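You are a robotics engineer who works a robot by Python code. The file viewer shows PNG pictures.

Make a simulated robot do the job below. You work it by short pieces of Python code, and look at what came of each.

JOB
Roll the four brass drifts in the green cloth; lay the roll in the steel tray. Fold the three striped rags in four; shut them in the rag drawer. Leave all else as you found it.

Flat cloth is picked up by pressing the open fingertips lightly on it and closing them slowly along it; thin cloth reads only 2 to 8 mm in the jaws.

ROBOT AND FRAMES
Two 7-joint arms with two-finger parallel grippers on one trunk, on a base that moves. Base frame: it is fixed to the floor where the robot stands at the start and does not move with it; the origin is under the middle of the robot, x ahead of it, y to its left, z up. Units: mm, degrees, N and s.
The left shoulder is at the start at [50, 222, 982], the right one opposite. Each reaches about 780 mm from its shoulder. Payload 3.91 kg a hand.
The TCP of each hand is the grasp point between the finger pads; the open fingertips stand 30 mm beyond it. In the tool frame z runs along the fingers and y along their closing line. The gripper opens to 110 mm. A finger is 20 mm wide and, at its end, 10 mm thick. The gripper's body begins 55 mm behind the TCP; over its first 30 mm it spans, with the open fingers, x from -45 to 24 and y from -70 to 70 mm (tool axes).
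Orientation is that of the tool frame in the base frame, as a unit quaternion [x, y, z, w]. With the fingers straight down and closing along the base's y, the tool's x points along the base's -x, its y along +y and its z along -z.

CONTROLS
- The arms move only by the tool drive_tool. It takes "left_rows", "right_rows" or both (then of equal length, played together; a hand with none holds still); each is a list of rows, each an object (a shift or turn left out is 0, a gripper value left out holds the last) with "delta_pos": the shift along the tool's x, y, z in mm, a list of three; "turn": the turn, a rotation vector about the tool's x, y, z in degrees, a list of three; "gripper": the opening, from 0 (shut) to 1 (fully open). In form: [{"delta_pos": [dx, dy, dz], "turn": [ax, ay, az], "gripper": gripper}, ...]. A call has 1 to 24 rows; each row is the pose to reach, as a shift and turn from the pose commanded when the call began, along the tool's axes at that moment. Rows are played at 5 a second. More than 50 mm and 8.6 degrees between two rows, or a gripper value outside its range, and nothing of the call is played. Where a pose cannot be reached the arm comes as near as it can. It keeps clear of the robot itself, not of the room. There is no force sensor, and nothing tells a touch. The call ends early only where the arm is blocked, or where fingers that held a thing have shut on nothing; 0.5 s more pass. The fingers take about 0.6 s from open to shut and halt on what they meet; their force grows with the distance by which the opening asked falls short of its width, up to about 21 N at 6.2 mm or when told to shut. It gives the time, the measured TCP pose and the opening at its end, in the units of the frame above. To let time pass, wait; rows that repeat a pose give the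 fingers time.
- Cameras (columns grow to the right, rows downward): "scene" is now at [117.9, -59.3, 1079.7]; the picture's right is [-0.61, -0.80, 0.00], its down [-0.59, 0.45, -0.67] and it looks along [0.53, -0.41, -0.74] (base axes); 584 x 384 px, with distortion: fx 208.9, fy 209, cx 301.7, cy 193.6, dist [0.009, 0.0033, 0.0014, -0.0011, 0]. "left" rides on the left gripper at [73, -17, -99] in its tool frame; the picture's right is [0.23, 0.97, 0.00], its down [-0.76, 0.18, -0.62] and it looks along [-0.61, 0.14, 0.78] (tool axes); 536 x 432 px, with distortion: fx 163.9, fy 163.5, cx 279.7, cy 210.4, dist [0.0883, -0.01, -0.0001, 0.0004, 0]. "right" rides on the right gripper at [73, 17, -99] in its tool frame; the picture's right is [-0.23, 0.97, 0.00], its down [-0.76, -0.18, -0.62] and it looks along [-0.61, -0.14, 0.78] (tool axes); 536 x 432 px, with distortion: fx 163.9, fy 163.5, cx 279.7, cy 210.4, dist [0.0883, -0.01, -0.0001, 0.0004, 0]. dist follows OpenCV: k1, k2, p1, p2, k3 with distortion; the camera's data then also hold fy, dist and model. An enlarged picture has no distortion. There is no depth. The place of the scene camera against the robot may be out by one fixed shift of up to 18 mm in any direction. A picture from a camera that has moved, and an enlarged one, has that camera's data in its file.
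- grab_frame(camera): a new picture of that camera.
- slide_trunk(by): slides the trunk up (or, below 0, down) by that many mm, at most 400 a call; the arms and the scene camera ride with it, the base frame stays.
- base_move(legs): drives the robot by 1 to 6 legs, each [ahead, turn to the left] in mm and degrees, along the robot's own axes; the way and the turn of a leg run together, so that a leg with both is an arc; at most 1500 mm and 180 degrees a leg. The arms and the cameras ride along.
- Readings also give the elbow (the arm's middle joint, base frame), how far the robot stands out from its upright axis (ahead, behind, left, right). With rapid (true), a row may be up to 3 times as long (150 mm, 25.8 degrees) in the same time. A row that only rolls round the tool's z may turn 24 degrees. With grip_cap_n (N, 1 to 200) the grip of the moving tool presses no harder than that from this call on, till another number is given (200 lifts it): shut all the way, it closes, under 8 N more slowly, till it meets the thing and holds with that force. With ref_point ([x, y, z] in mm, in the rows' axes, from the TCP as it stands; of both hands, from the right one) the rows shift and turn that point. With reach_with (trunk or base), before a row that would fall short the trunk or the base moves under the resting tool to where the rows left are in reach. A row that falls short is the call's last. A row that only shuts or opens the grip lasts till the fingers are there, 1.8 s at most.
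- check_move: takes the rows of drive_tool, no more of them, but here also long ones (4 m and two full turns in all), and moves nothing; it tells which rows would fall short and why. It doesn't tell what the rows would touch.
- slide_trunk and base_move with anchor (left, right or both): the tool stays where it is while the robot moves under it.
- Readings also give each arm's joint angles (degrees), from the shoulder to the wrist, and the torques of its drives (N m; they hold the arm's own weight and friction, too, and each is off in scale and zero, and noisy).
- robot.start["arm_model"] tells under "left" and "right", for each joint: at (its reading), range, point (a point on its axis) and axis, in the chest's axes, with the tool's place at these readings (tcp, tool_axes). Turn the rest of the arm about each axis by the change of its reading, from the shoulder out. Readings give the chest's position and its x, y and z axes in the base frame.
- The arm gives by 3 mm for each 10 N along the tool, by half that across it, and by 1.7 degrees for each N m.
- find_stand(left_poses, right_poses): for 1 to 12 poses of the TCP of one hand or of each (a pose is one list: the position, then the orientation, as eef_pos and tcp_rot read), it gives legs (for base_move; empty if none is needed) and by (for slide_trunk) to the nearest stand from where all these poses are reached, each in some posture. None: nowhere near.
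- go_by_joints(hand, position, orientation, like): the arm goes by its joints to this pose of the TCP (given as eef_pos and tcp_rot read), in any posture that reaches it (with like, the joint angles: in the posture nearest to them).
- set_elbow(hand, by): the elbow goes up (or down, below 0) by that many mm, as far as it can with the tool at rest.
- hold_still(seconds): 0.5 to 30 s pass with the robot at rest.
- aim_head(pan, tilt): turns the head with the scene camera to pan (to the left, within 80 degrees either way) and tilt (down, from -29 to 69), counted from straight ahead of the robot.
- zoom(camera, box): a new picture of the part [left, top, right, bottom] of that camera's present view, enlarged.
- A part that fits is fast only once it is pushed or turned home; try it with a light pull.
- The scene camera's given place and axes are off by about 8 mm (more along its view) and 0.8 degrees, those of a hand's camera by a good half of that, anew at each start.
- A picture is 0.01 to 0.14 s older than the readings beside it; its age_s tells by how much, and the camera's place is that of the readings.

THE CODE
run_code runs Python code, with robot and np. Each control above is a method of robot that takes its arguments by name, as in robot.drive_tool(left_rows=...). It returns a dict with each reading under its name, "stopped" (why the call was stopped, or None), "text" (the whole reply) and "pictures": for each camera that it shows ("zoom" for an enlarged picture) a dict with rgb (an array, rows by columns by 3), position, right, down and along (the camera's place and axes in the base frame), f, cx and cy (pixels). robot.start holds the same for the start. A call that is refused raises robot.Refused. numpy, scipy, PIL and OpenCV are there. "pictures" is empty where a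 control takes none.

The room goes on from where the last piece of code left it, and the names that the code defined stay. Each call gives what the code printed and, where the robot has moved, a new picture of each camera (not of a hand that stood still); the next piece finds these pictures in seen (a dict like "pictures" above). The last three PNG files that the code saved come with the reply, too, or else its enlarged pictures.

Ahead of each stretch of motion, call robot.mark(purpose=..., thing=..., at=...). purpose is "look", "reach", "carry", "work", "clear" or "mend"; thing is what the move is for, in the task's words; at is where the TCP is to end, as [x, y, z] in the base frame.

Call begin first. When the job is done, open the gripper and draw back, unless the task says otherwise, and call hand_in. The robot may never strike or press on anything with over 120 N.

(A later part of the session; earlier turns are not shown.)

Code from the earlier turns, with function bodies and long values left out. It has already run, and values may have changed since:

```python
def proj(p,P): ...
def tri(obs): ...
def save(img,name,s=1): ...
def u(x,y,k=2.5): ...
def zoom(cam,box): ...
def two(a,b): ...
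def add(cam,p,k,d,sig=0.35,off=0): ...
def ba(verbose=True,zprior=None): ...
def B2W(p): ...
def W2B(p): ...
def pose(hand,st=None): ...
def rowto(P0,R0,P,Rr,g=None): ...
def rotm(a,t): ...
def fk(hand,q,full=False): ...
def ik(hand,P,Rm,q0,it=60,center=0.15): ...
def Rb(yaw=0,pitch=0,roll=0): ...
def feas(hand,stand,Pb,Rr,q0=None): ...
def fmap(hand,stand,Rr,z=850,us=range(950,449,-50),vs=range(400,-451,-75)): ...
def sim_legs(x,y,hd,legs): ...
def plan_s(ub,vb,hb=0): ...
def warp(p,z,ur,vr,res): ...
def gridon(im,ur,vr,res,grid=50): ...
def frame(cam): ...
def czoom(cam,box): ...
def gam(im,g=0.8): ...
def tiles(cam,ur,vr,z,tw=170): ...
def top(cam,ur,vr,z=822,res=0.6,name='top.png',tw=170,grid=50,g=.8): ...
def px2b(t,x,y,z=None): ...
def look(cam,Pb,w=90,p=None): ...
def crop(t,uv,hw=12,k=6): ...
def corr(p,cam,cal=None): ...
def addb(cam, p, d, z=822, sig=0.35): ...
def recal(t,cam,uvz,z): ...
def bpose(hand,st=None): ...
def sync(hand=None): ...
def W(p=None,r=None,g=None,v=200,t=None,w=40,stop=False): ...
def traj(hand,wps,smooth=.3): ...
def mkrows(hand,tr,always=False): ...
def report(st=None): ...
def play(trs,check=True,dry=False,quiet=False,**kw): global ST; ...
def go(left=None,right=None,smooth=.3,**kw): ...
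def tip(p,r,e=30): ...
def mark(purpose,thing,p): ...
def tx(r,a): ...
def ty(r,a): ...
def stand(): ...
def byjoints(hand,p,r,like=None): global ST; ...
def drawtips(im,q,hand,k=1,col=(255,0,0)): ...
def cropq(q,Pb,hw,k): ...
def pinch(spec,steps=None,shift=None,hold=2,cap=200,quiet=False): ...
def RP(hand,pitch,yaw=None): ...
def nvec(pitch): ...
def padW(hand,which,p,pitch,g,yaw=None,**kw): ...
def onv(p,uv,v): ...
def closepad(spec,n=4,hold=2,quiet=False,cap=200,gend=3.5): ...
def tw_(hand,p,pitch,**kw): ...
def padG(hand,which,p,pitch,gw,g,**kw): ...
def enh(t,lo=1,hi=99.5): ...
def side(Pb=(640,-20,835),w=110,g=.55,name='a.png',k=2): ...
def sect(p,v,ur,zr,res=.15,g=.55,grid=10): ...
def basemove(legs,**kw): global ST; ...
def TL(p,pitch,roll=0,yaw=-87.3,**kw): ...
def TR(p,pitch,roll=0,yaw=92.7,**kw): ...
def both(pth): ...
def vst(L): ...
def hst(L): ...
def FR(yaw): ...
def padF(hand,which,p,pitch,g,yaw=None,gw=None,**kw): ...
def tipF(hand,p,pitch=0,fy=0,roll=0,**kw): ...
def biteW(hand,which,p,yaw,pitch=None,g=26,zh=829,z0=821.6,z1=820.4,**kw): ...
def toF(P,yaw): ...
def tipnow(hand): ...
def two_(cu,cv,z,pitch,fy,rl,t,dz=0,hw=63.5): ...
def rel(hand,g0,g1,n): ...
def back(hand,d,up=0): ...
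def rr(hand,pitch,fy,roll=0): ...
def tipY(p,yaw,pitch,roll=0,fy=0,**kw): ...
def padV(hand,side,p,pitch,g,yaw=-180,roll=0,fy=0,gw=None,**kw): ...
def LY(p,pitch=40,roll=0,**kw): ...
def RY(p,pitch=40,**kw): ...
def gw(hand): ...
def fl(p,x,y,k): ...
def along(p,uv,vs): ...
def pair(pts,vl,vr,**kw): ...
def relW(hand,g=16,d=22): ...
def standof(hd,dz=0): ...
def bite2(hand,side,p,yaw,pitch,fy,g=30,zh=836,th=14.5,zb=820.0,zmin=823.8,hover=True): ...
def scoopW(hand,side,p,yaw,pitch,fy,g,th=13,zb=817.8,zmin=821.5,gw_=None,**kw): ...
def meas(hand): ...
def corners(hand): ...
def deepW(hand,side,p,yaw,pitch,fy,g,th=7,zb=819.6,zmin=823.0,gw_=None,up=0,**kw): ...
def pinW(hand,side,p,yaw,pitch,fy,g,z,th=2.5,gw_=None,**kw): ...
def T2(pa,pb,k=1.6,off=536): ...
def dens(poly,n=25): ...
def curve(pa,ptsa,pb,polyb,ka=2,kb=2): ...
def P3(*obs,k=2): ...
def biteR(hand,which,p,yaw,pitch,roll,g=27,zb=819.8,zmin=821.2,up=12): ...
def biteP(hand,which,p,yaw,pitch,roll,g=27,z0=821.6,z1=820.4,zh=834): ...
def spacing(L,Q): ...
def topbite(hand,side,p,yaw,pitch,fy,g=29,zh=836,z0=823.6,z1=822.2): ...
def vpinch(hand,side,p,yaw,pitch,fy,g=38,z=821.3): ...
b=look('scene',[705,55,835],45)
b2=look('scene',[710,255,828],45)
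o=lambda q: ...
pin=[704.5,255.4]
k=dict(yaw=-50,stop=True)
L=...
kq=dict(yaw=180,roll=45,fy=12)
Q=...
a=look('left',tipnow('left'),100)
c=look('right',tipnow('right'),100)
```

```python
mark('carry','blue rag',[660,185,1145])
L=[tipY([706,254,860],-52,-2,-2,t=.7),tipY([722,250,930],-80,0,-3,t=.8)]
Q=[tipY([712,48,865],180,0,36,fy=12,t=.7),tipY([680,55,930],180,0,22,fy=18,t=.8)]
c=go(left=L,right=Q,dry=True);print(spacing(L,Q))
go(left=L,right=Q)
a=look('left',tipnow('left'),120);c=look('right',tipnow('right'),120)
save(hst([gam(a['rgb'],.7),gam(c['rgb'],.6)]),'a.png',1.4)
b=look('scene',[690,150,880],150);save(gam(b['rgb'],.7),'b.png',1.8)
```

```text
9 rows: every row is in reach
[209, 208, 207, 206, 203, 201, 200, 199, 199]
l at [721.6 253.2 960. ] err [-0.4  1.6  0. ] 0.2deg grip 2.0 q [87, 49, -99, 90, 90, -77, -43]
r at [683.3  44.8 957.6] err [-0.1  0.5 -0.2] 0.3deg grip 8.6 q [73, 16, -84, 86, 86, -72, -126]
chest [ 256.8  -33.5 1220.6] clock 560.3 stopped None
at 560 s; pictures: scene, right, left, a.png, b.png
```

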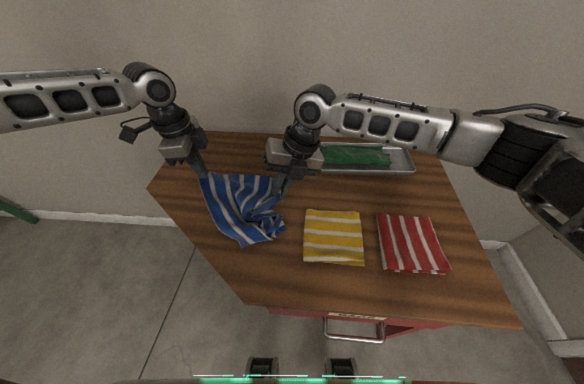

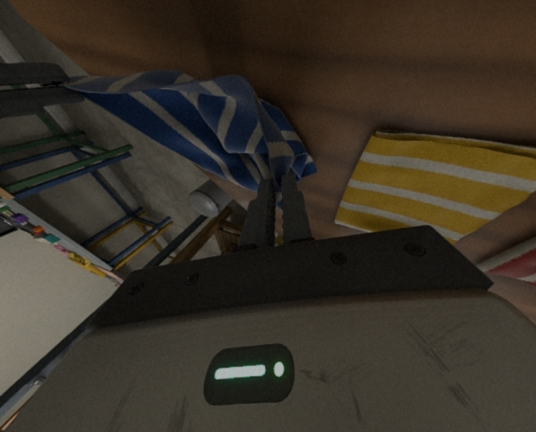

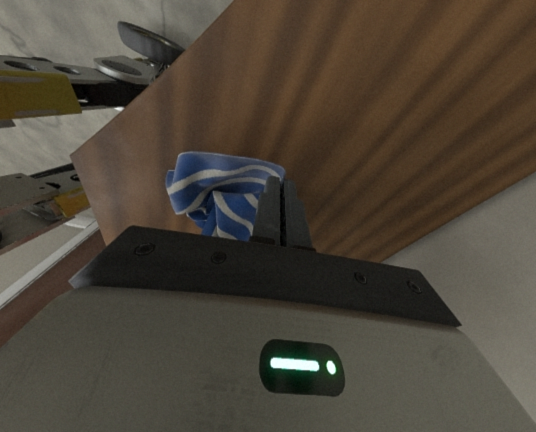

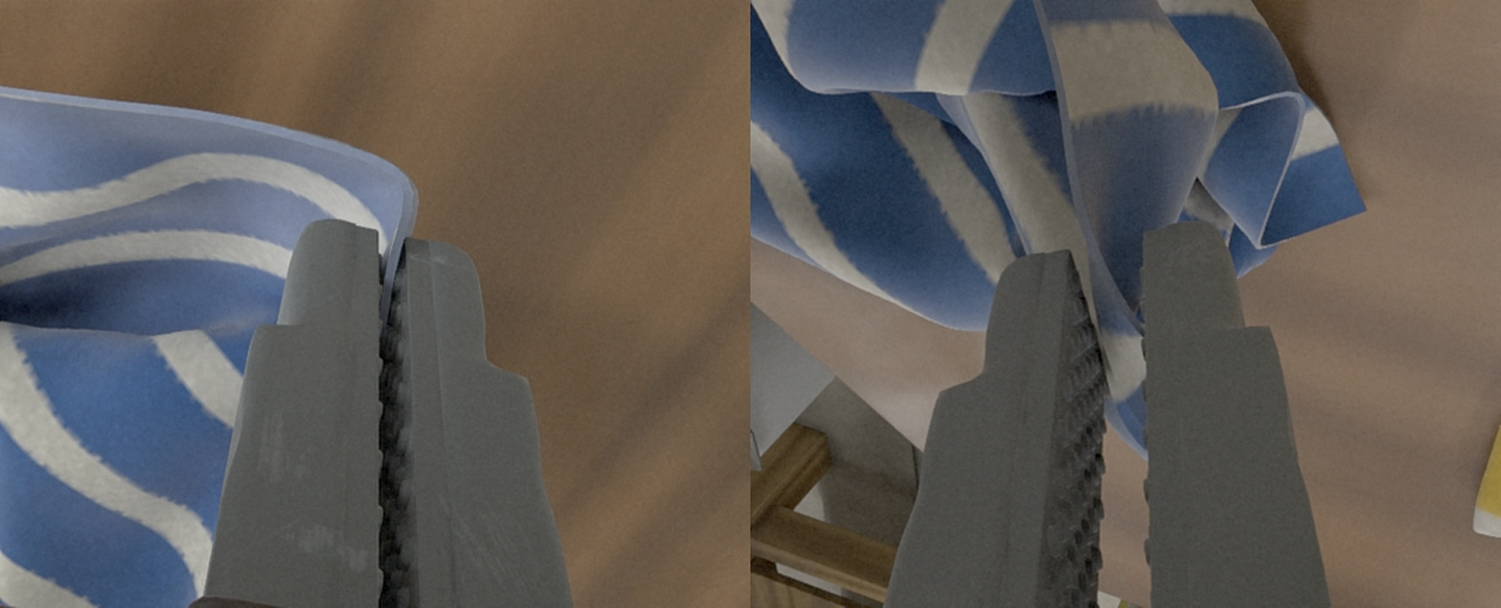

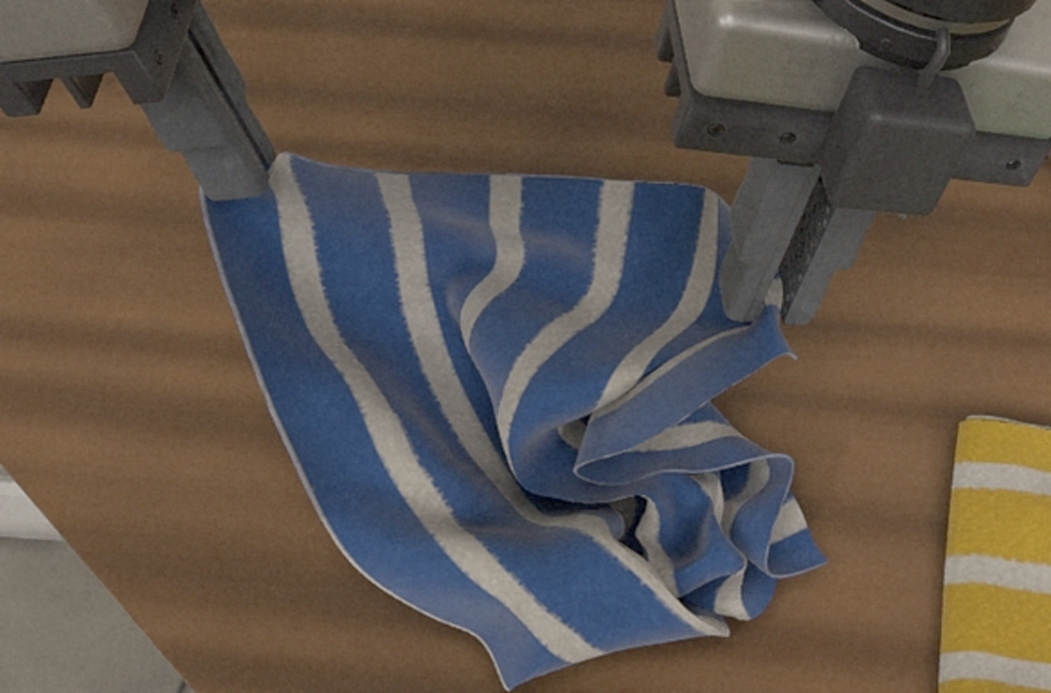

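```python
L=[tipY([755,240,1020],-120,4,-3,t=1.1),tipY([782,212,1090],-160,8,0,t=1.1),tipY([790,195,1120],-180,10,0,t=.7)]
Q=[tipY([612,95,1020],180,0,16,fy=16,t=1.1),tipY([552,155,1090],180,2,16,fy=6,t=1.1),tipY([538,190,1120],180,3,18,t=.7)]
c=go(left=L,right=Q,dry=True);print(spacing(L,Q))
```

```text
16 rows: every row is in reach
[197, 194, 193, 194, 197, 201, 204, 206, 212, 219, 228, 236, 240, 245, 250, 252]
at 560 s; pictures: scene
```

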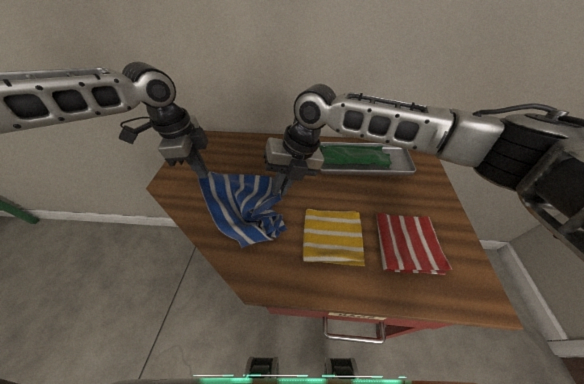

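```python
L=[tipY([760,240,1020],-120,4,-3,t=1.1),tipY([792,212,1090],-160,8,0,t=1.1),tipY([802,200,1120],-180,10,0,t=.7)]
Q=[tipY([618,95,1020],180,0,16,fy=16,t=1.1),tipY([564,160,1090],180,2,17,fy=6,t=1.1),tipY([551,198,1120],180,3,19,t=.7)]
def side(pts,ul=802,ur=550):
    return [tipY([ul,v_,z_],-180,pl,rl,t=t_) for v_,z_,pl,rl,rq,t_ in pts],[tipY([ur,v_,z_],180,3,rq,t=t_) for v_,z_,pl,rl,rq,t_ in pts]
DL,DQ=side([(172,1092,12,0,18,.4),(75,1020,14,-5,10,.8),(-15,960,16,-10,2,.8),(-72,920,18,-14,0,.6)])
BL,BQ=side([(5,932,16,-14,0,.7),(85,908,14,-14,6,.6),(138,862,12,-14,12,.55),(156,830,12,-14,16,.55)])
c=go(left=L+DL,right=Q+DQ,dry=True)
c=go(left=L+DL+BL,right=Q+DQ+BQ,dry=True)
```

```text
29 rows: every row is in reach
41 rows: every row is in reach
at 560 s; pictures: scene
```

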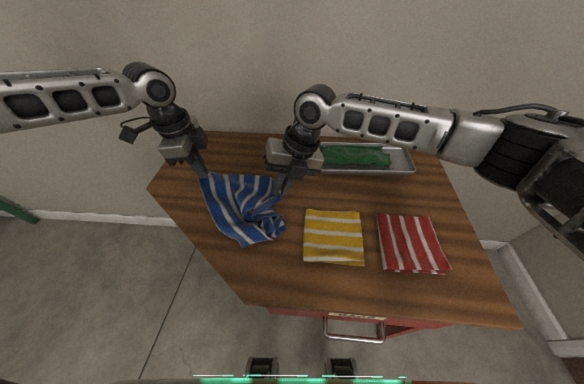

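```python
go(left=L,right=Q)
b=look('scene',[676,198,990],260);save(gam(b['rgb'],.7),'b.png',2)
```

```text
l at [ 795.5  201.7 1149.6] err [-1.3  1.7  0.1] 0.3deg grip 2.0 q [104, 35, -90, 76, 93, -92, -142]
r at [ 549.9  188.8 1148.6] err [0.4 0.6 0.3] 0.4deg grip 8.6 q [96, -13, -75, 88, 87, -86, -73]
chest [ 256.7  -33.5 1220.8] clock 564.1 stopped None
at 565 s; pictures: scene, right, left, b.png
```

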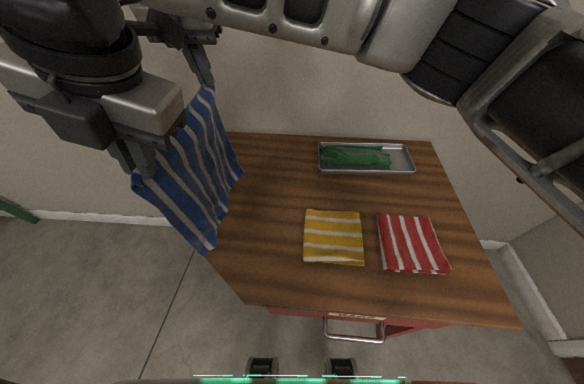

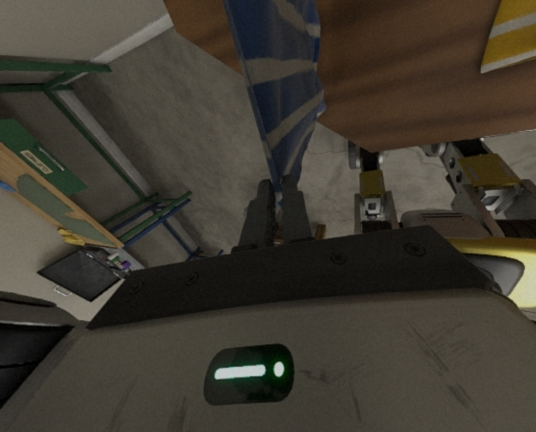

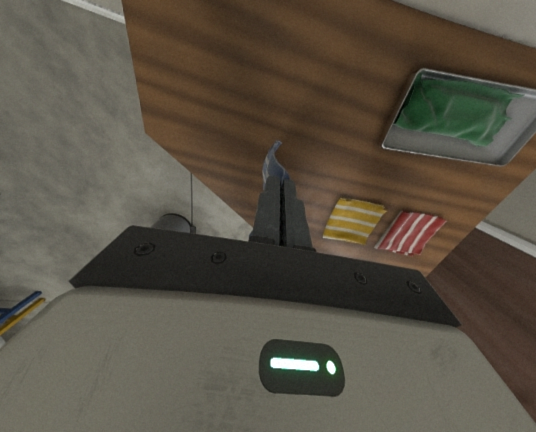

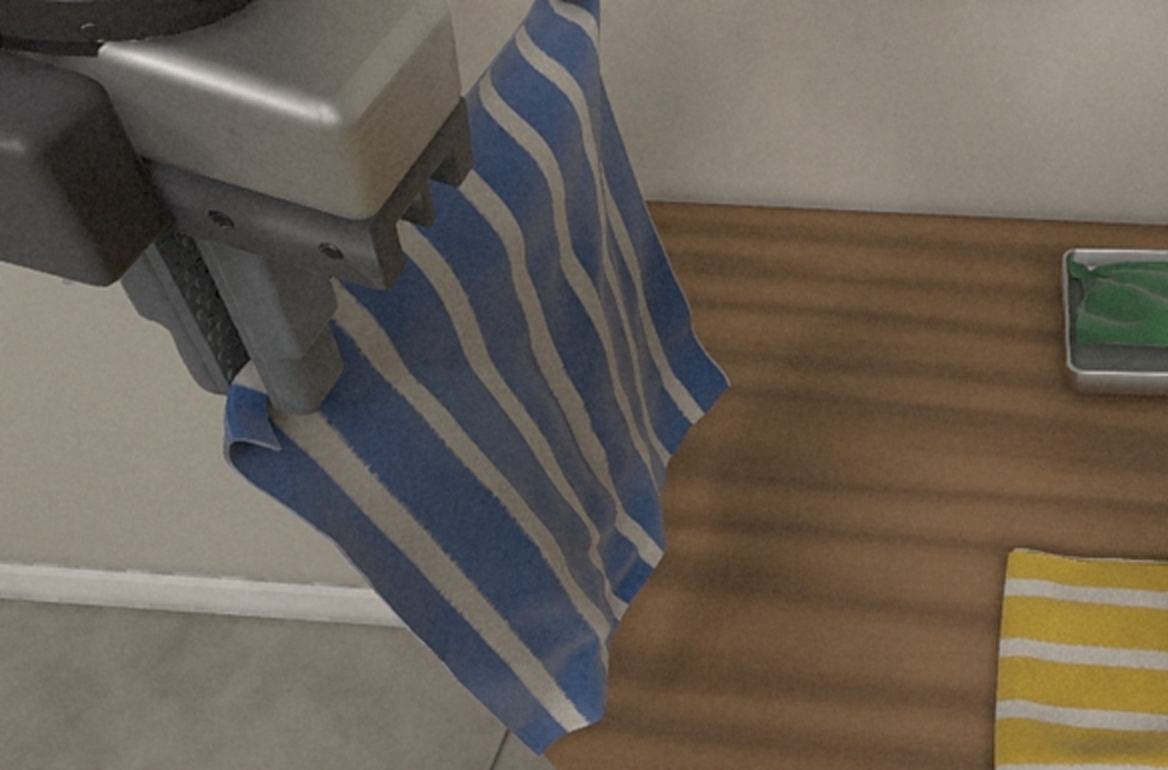

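```python
mark('work','blue rag',[676,-70,948])
go(left=DL,right=DQ)
t=top('scene',(460,880),(-120,260),z=821,res=0.5,name='t.png')
```

```text
l at [792.3 -63.8 947.2] err [-0.5  1.3 -0.5] 0.2deg grip 2.0 q [81, 6, -96, 71, 73, -60, -112]
r at [548.4 -71.5 949.1] err [ 0.   0.5 -0.9] 0.3deg grip 8.6 q [82, 27, -101, 128, 72, -84, -73]
chest [ 256.8  -33.5 1221.5] clock 568.5 stopped None
at 568 s; pictures: scene, right, left, t.png
```

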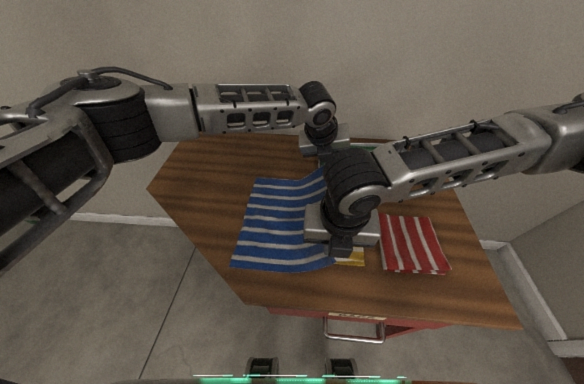

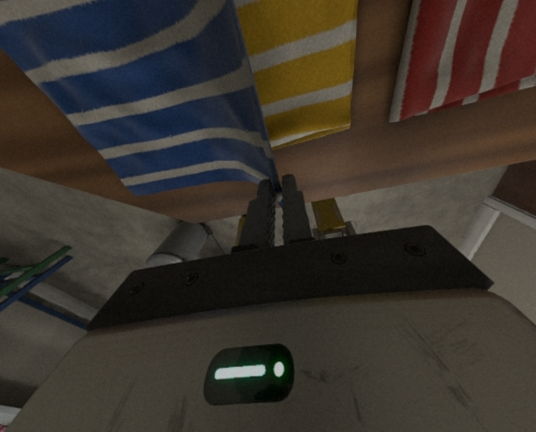

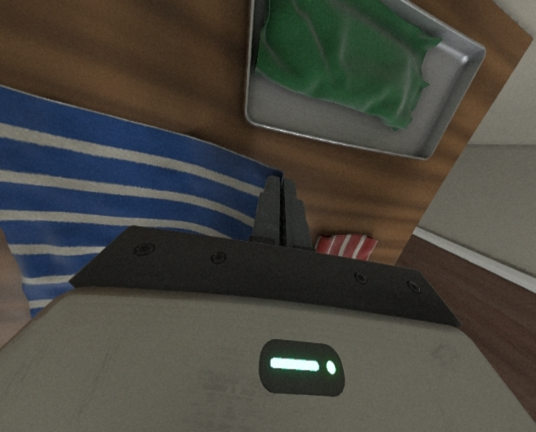

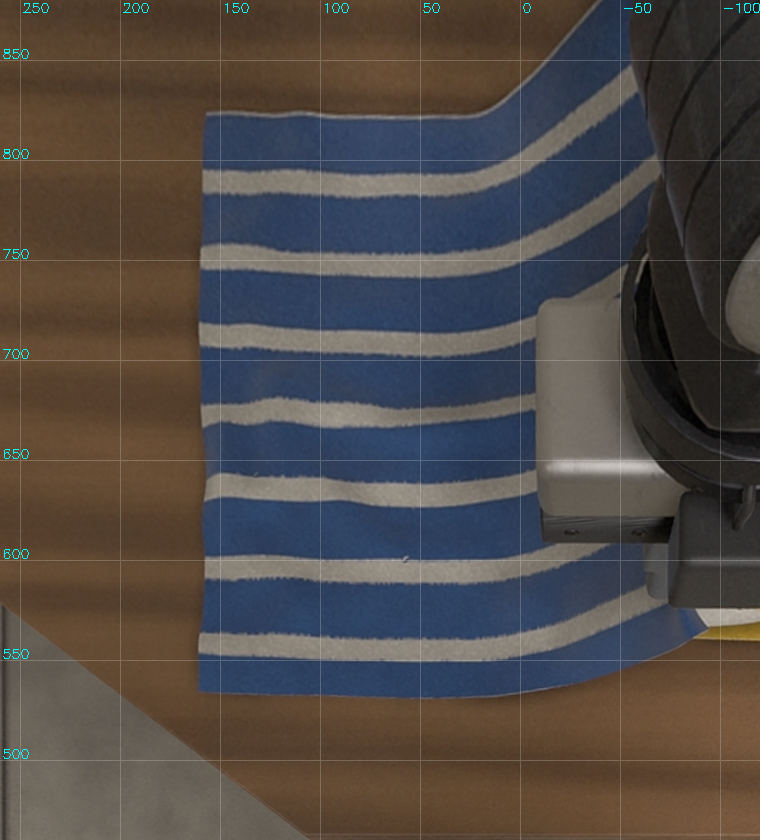

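```python
BL=[tipY([805,-8,918],-180,16,-14,t=.6),tipY([808,70,900],-180,14,-14,t=.6),tipY([811,120,860],-180,12,-14,t=.55),tipY([812,139,831],-180,10,-12,t=.55)]
BQ=[tipY([553,-8,918],180,3,0,t=.6),tipY([556,72,900],180,3,4,t=.6),tipY([558,123,860],180,3,9,t=.55),tipY([559,142,831],180,3,12,t=.55)]
c=go(left=BL,right=BQ,dry=True)
mark('work','blue rag',[685,140,860])
go(left=BL,right=BQ)
t=top('scene',(500,860),(-60,220),z=824,res=0.45,name='t.png',grid=20)
a=look('left',tipnow('left'),130);c=look('right',tipnow('right'),130)
save(hst([gam(a['rgb'],.7),gam(c['rgb'],.6)]),'a.png',1.3)
```

```text
13 rows: every row is in reach
l at [806.2 146.7 859.5] err [-0.6  1.6 -0.4] 0.4deg grip 2.0 q [73, 28, -97, 66, 86, -56, -144]
r at [557.9 136.4 860.5] err [0.5 0.6 0.2] 0.2deg grip 8.6 q [68, -6, -102, 88, 62, -69, -76]
chest [ 256.7  -33.5 1220.1] clock 571.5 stopped None
at 571 s; pictures: scene, right, left, t.png, a.png
```

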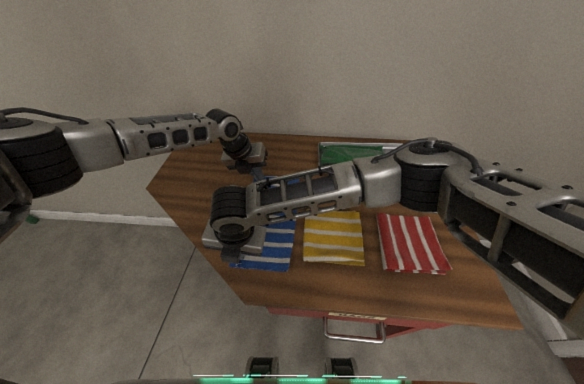

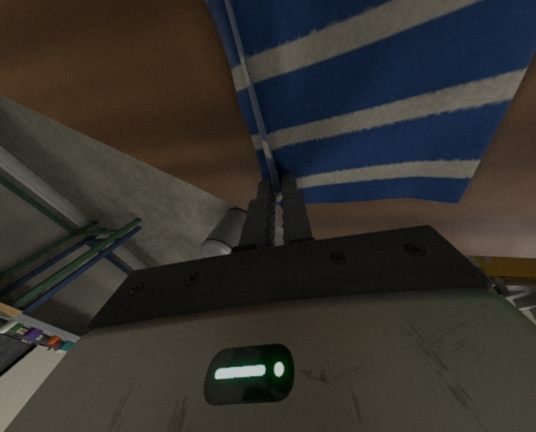

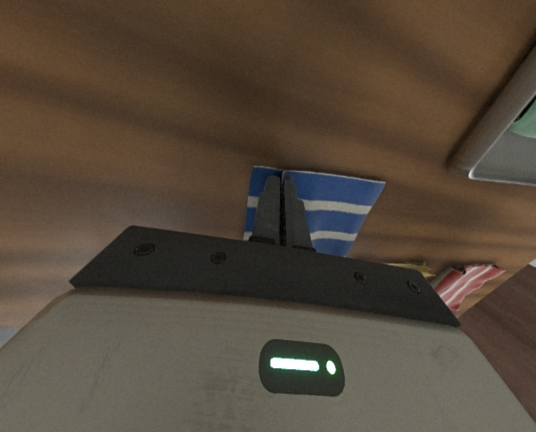

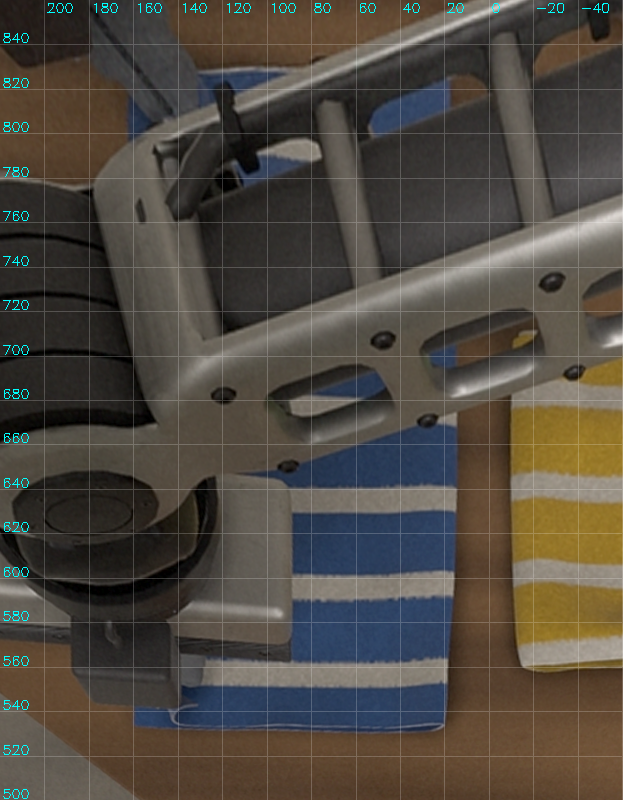

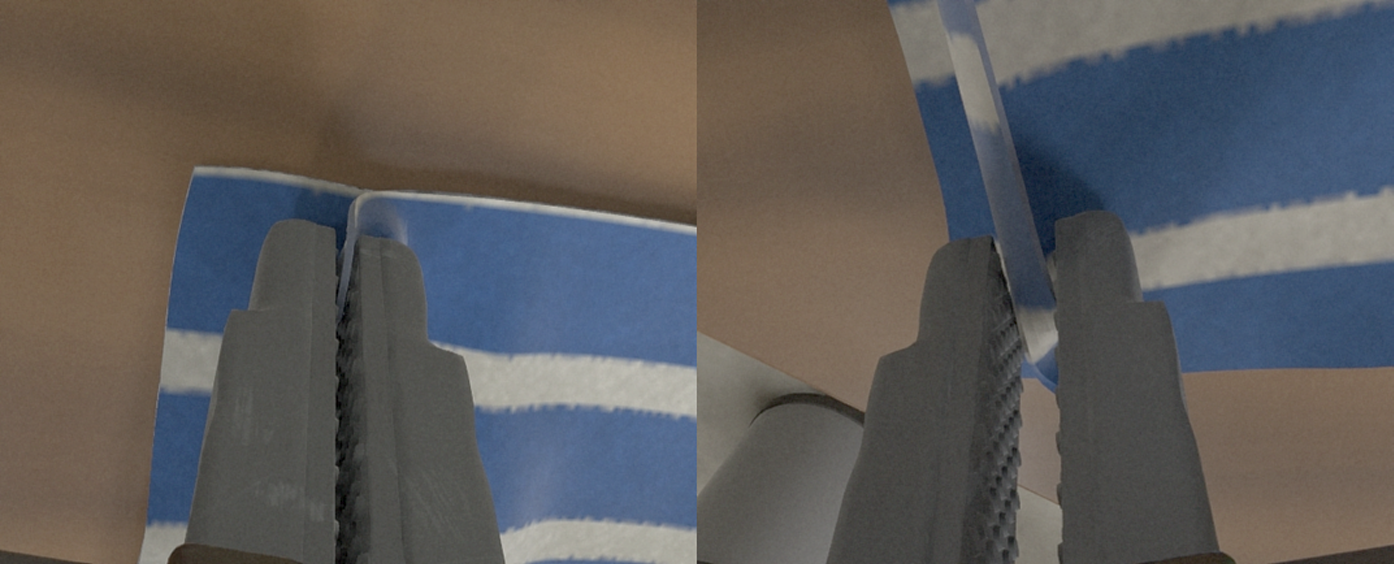

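```python
L=[padV('left',-1,[812,138.5,829.5],8,22,yaw=-180,roll=-2,t=.6,stop=True),padV('left',-1,[811,163,829],6,22,yaw=-180,roll=2,t=.7),padV('left',-1,[806,172,865],6,24,yaw=-180,roll=0,t=.45),
   tipY([720,190,900],-145,3,-6,g=32,t=1.0),tipY([560,140,880],-92,3,-10,g=37,t=1.5)]
Q=[padV('right',-1,[557,137.5,828.5],3,24,yaw=180,roll=14,t=.6,stop=True),padV('right',-1,[549,164,828],3,24,yaw=180,roll=22,t=.7),padV('right',-1,[548,160,865],3,24,yaw=180,roll=20,t=.45),
   tipY([545,75,885],140,3,12,g=28,t=1.1),padF('right',1,[553,33,858],7,29,yaw=90,roll=8,t=1.4)]
c=go(left=L,right=Q,dry=True)
mark('reach','end of the folded blue rag',[550,85,890])
go(left=L,right=Q)
ta=top('left',(490,600),(90,200),z=823,res=0.2,name=None,grid=10,tw=120)
tb=top('right',(490,600),(-10,100),z=825,res=0.2,name=None,grid=10,tw=120,g=.6)
save(hst([ta['im'],tb['im']]),'t.png')
t=top('scene',(500,860),(-60,220),z=824,res=0.45,name='t2.png',grid=20)
```

```text
23 rows: every row is in reach
l at [557.6 145.7 909.8] err [-0.8  0.4  0.3] 0.3deg grip 35.1 q [73, 56, -100, 130, 68, -68, -19]
r at [534.7  29.6 885.6] err [-0.3  0.5 -0.1] 0.4deg grip 29.6 q [56, 13, -92, 115, 47, -90, 15]
chest [ 256.8  -33.5 1219.6] clock 576.4 stopped None
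at 576 s; pictures: scene, right, left, t.png, t2.png
```

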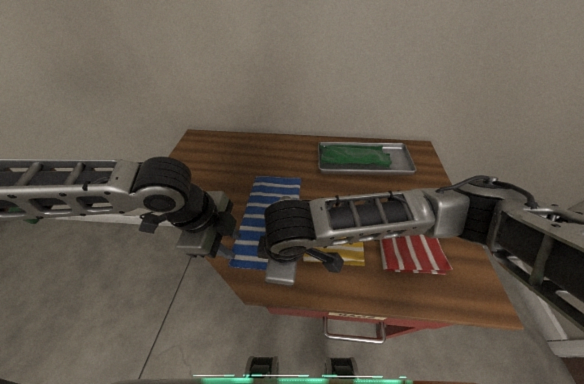

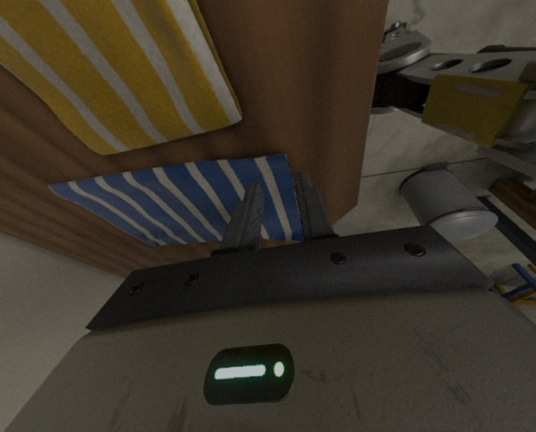

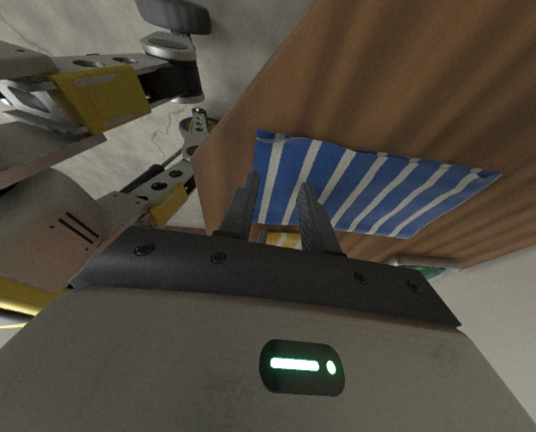

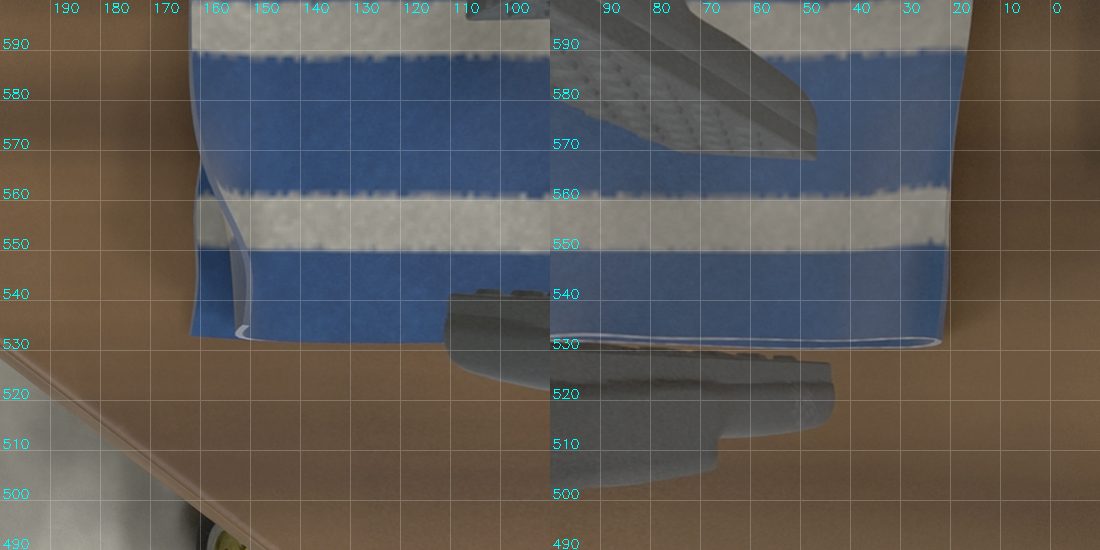

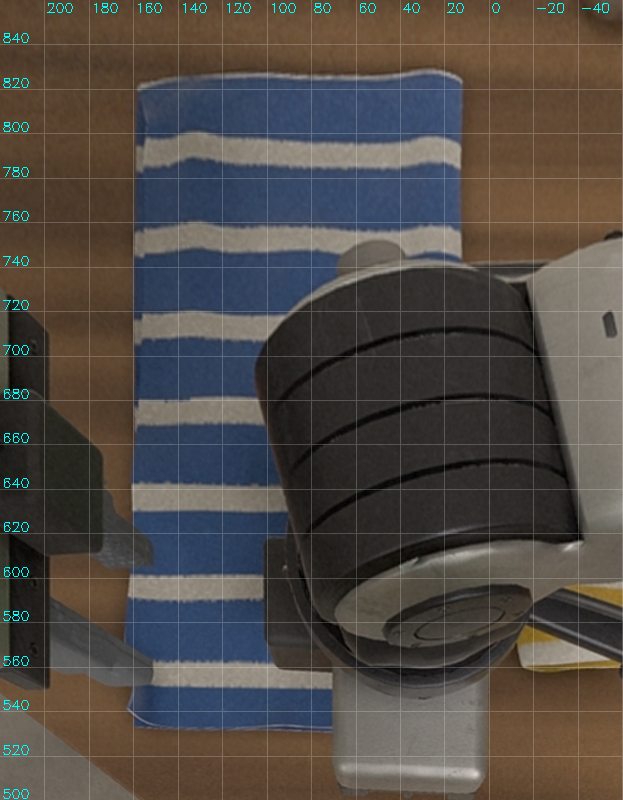

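```python
k=dict(yaw=90,roll=8);pin=[552.5,34.5]
Q=[padF('right',1,pin+[836],7,29,t=.45,**k),padF('right',1,pin+[824.4],7,29,t=.4,stop=True,**k),padF('right',1,pin+[822.6],7,0,gw=5,t=1.4,stop=True,**k),W(t=.4,stop=True),
   tipY([548,44,878],90,5,24,t=1.0)]
c=go(right=Q,dry=True)
go(right=Q)
ta=top('left',(490,600),(70,190),z=821.5,res=0.2,name=None,grid=10,tw=120)
c=look('right',tipnow('right'),120)
save(hst([ta['im'],gam(c['rgb'],.6)]),'t.png')
b=look('scene',[545,110,840],80);save(gam(b['rgb'],.7),'b.png',1.5)
```

```text
22 rows: every row is in reach
l at [557.8 145.7 909.8] err [-0.6  0.5  0.3] 0.3deg grip 35.1 q [73, 56, -100, 130, 68, -68, -20]
r at [545.2  32.5 905.5] err [-0.2  0.6  0.2] 0.1deg grip 2.0 q [53, 22, -86, 121, 46, -75, 10]
chest [ 256.8  -33.6 1219.6] clock 581.1 stopped None
at 581 s; pictures: scene, right, t.png, b.png
```

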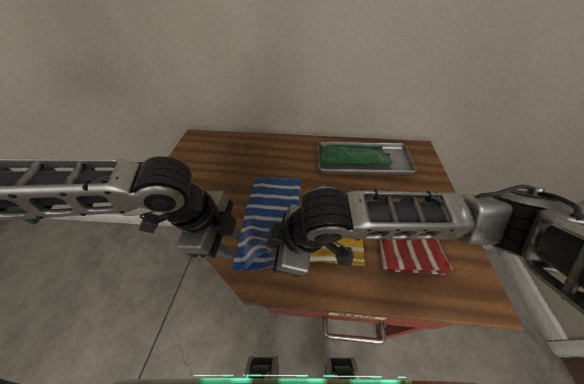

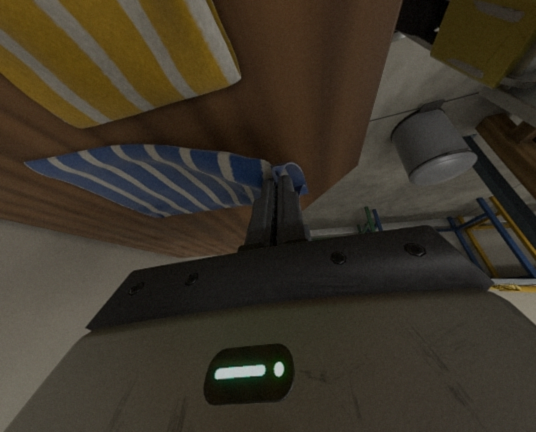

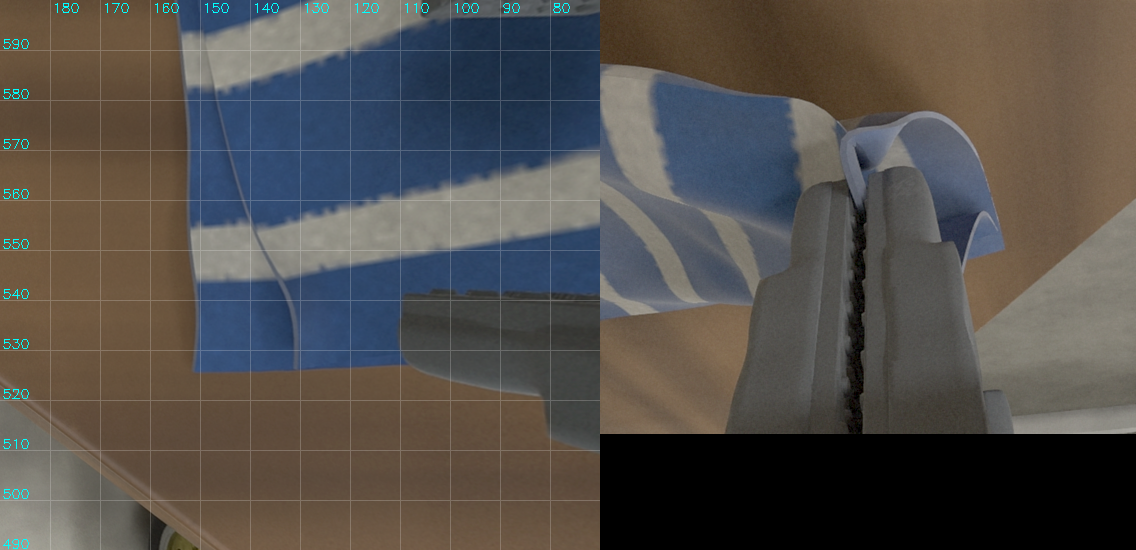

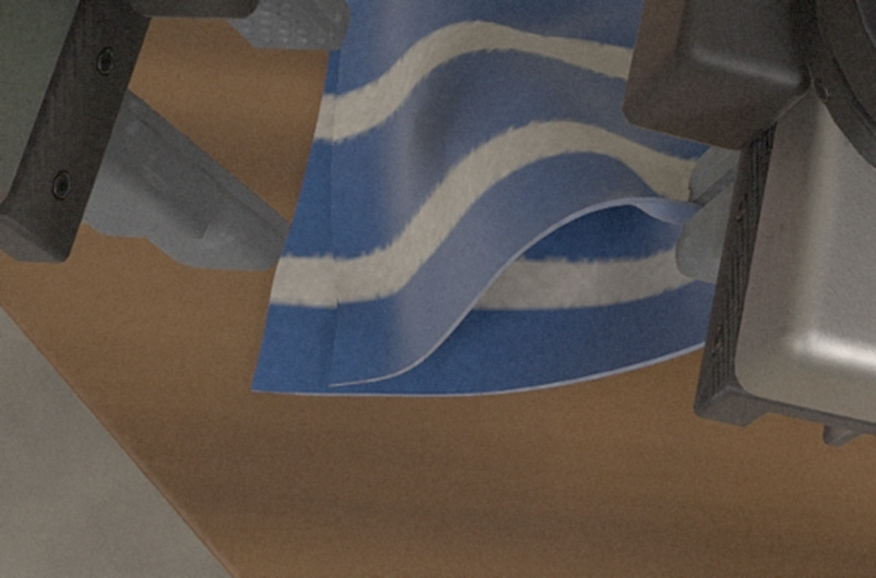

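```python
mark('mend','end of the folded blue rag',[548,30,860])
go(right=[tipY([549,44,845],90,5,14,t=.6),tipY([550,38,829],90,5,12,t=.45)],left=[tipY([556,140,866],-90,2.5,-4,g=38,t=1.0)])
ta=top('left',(490,600),(70,190),z=822.5,res=0.2,name='t.png',grid=10,tw=120)
b=look('scene',[545,110,840],80);save(gam(b['rgb'],.7),'b.png',1.5)
```

```text
l at [554.  141.9 895.6] err [-0.7 -0.2 -0.3] 0.2deg grip 37.8 q [74, 51, -103, 128, 63, -72, -12]
r at [546.5  32.7 859.3] err [-0.9  0.9  1.1] 0.2deg grip 2.0 q [53, 15, -91, 111, 46, -81, 10]
chest [ 256.7  -33.6 1220.1] clock 583.1 stopped None
at 583 s; pictures: scene, right, left, t.png, b.png
```

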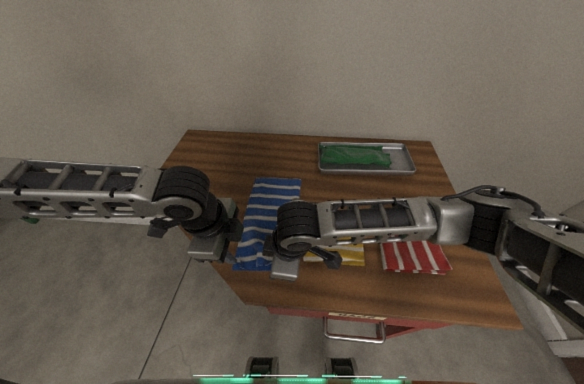

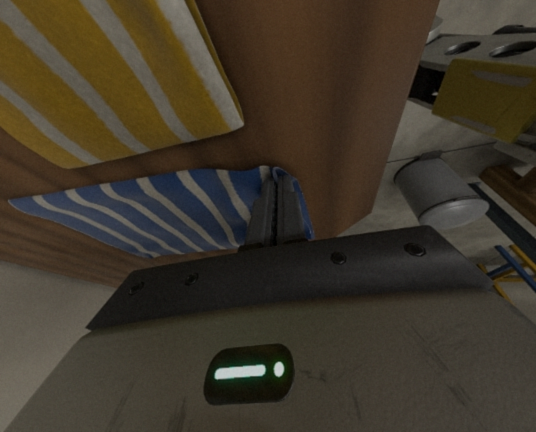

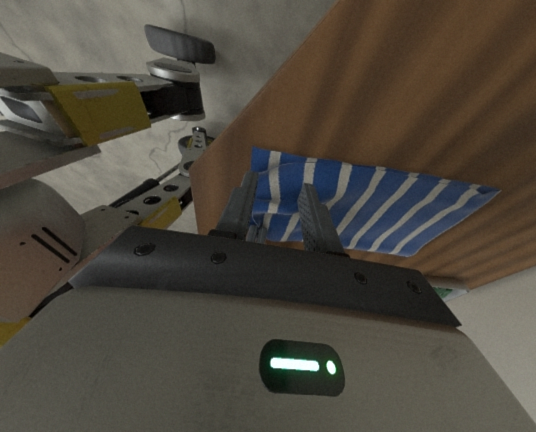

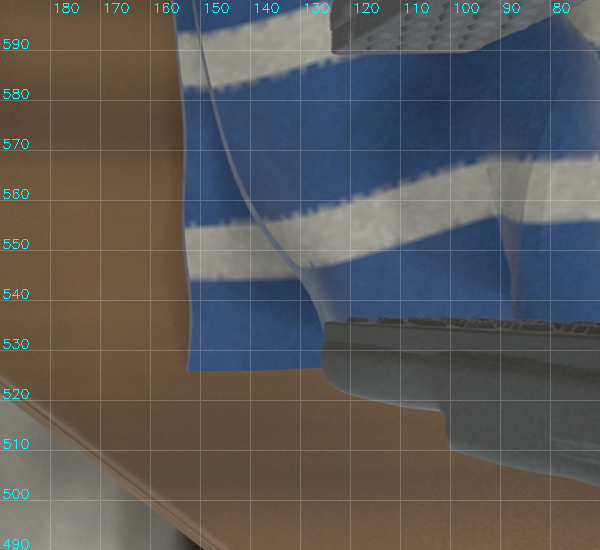

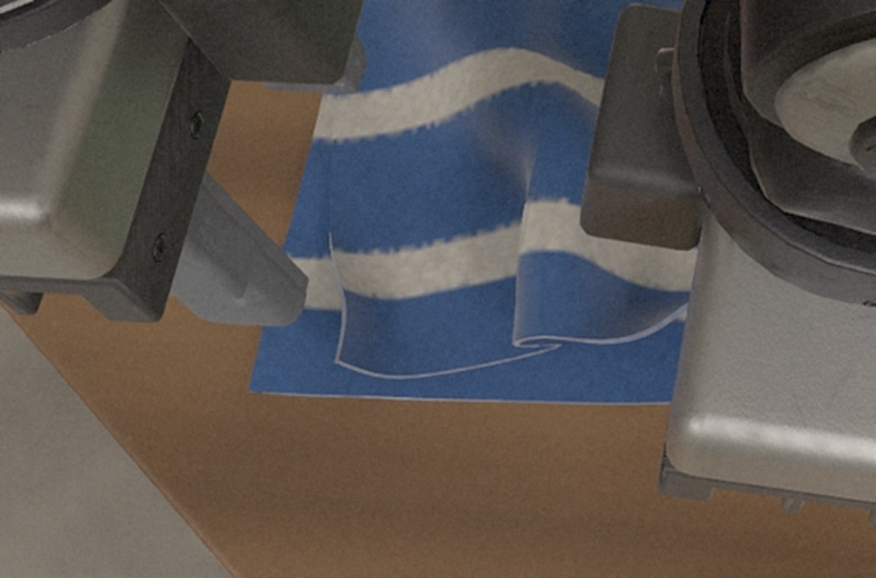

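```python
L=[tipY([560,110,845],-90,0,-12,g=28,t=.7),tipY([560,108,826.0],-90,0,-12,t=.45,stop=True),tipY([558,141,825.5],-90,0,-10,t=.9,stop=True),tipY([552,146,850],-90,2,-5,g=38,t=.5)]
Q=[tipY([550,38,829],90,5,19,t=.6)]
c=go(left=L,right=Q,dry=True)
go(left=L,right=Q)
ta=top('left',(490,600),(80,200),z=822.5,res=0.2,name='t.png',grid=10,tw=120)
b=look('scene',[545,110,840],80);save(gam(b['rgb'],.7),'b.png',1.5)
```

```text
18 rows: every row is in reach
l at [550.4 149.4 879.6] err [-0.6  0.8 -0.3] 0.1deg grip 37.1 q [70, 53, -103, 127, 62, -70, -14]
r at [546.9  28.4 857.9] err [-0.5  0.1  0.6] 0.3deg grip 2.0 q [51, 21, -90, 114, 43, -74, 9]
chest [ 256.7  -33.6 1220.1] clock 587.2 stopped None
at 587 s; pictures: scene, right, left, t.png, b.png
```

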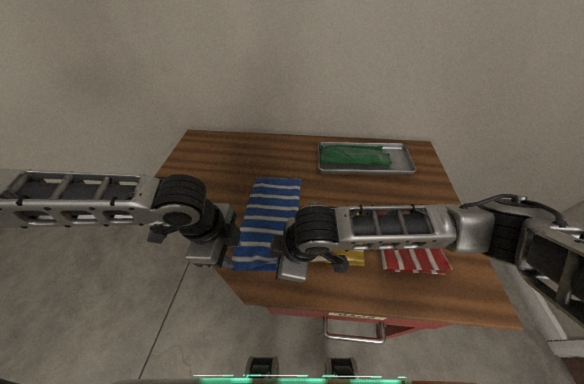

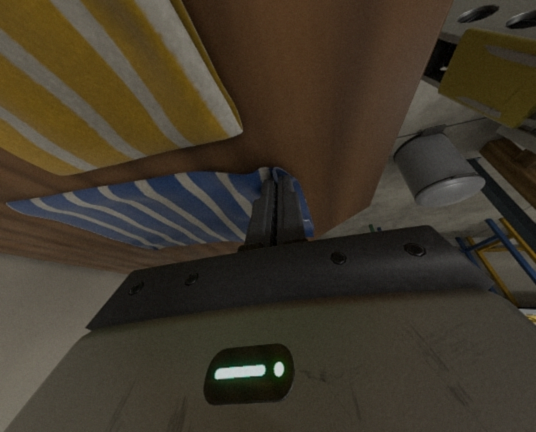

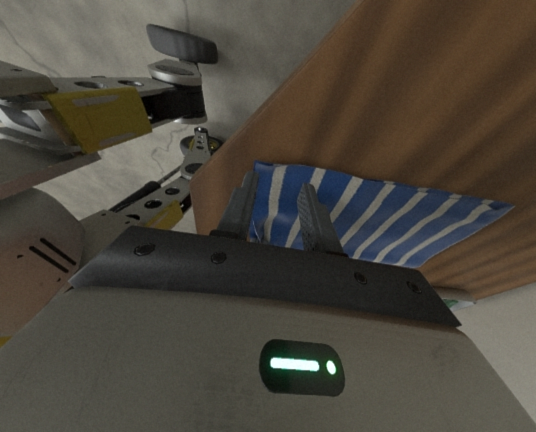

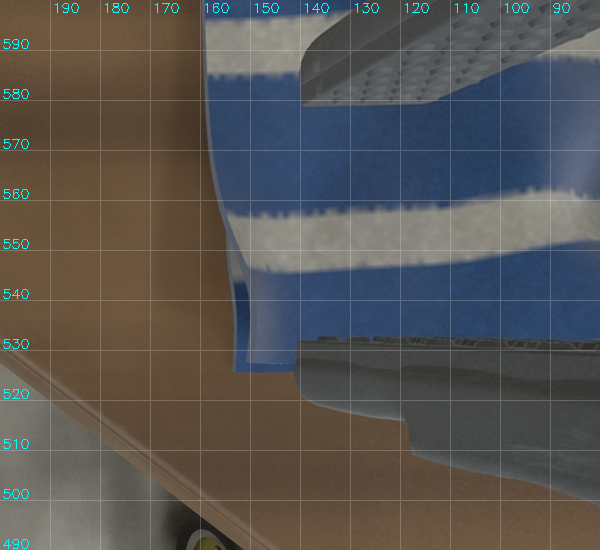

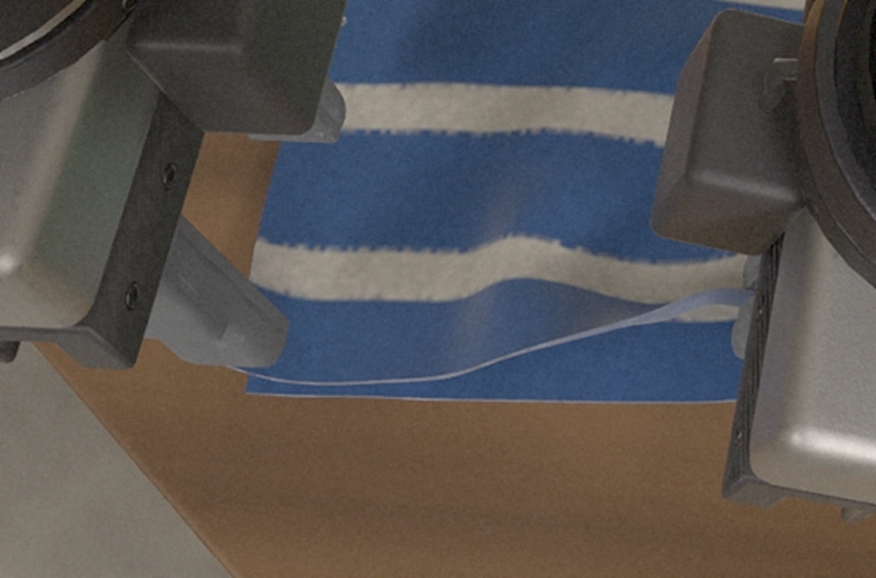

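```python
pin=[566,134];k=dict(yaw=-90,roll=0)
L=[padF('left',1,pin+[834],2.5,36,t=.6,**k),padF('left',1,pin+[821.3],2.5,36,t=.5,stop=True,**k),padF('left',1,pin+[820.8],2.5,20,t=1.0,stop=True,**k)]
c=go(left=L,dry=True)
mark('reach','open corner of the blue rag',[561,134,851])
go(left=L)
for k_,v_ in corners('left').items(): print(k_,v_)
a=look('left',tipnow('left'),110);save(gam(a['rgb'],.7),'a.png',1.4)
```

```text
12 rows: every row is in reach
l at [553.9 133.2 852.6] err [-0.8 -0.8  2.3] 0.3deg grip 19.1 q [69, 44, -106, 122, 57, -73, -9]
r at [546.6  28.4 857.9] err [-0.8  0.1  0.6] 0.3deg grip 2.0 q [51, 21, -90, 114, 43, -73, 9]
chest [ 256.3  -33.7 1221.2] clock 590.1 stopped None
(1, 'edge') ([564.6, 133.3], np.float64(823.0))
(1, 'heel') ([574.6, 133.2], np.float64(823.4))
(-1, 'edge') ([545.5, 133.3], np.float64(822.2))
(-1, 'heel') ([535.5, 133.3], np.float64(821.9))
at 590 s; pictures: scene, left, a.png
```

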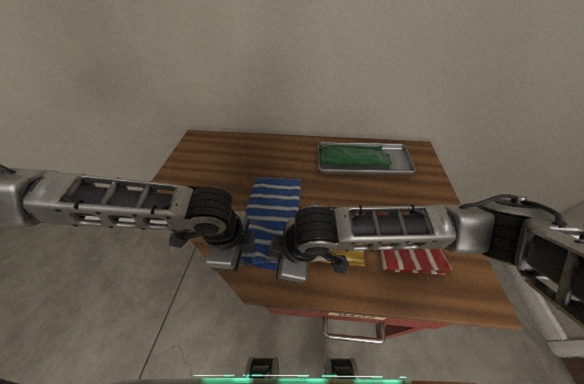

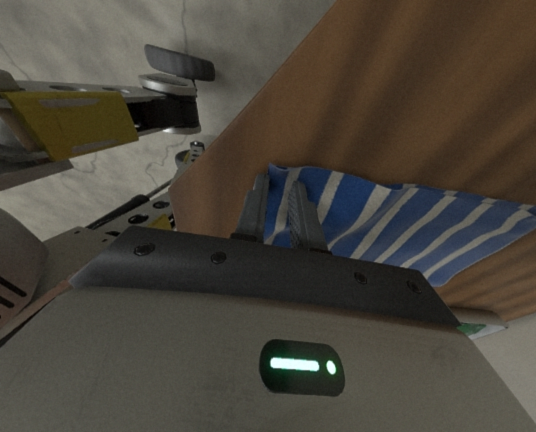

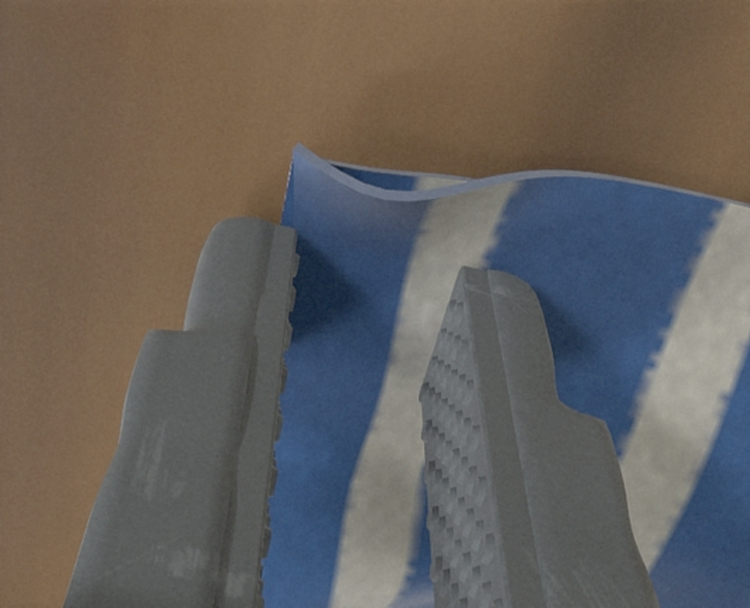

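```python
mark('mend','open corner of the blue rag',[561,134,851])
L=[padF('left',1,pin+[821.3],2.5,37,t=.8,stop=True,**k),padF('left',1,pin+[819.8],-0.3,37,t=.4,stop=True,**k),padF('left',1,pin+[819.8],-0.3,20,t=1.0,stop=True,**k)]
go(left=L)
for k_,v_ in corners('left').items(): print(k_,v_)
a=look('left',tipnow('left'),110);save(gam(a['rgb'],.7),'a.png',1.4)
```

```text
l at [555.1 133.5 852.3] err [-1.1 -0.5  2.4] 0.1deg grip 19.5 q [69, 44, -105, 120, 61, -74, -11]
r at [546.7  28.3 857.9] err [-0.7  0.1  0.6] 0.4deg grip 2.0 q [51, 21, -90, 114, 43, -74, 9]
chest [ 256.4  -33.7 1221.2] clock 592.6 stopped None
(1, 'edge') ([564.7, 133.5], np.float64(822.2))
(1, 'heel') ([574.7, 133.5], np.float64(822.2))
(-1, 'edge') ([545.2, 133.5], np.float64(822.3))
(-1, 'heel') ([535.2, 133.5], np.float64(822.4))
at 593 s; pictures: scene, a.png
```

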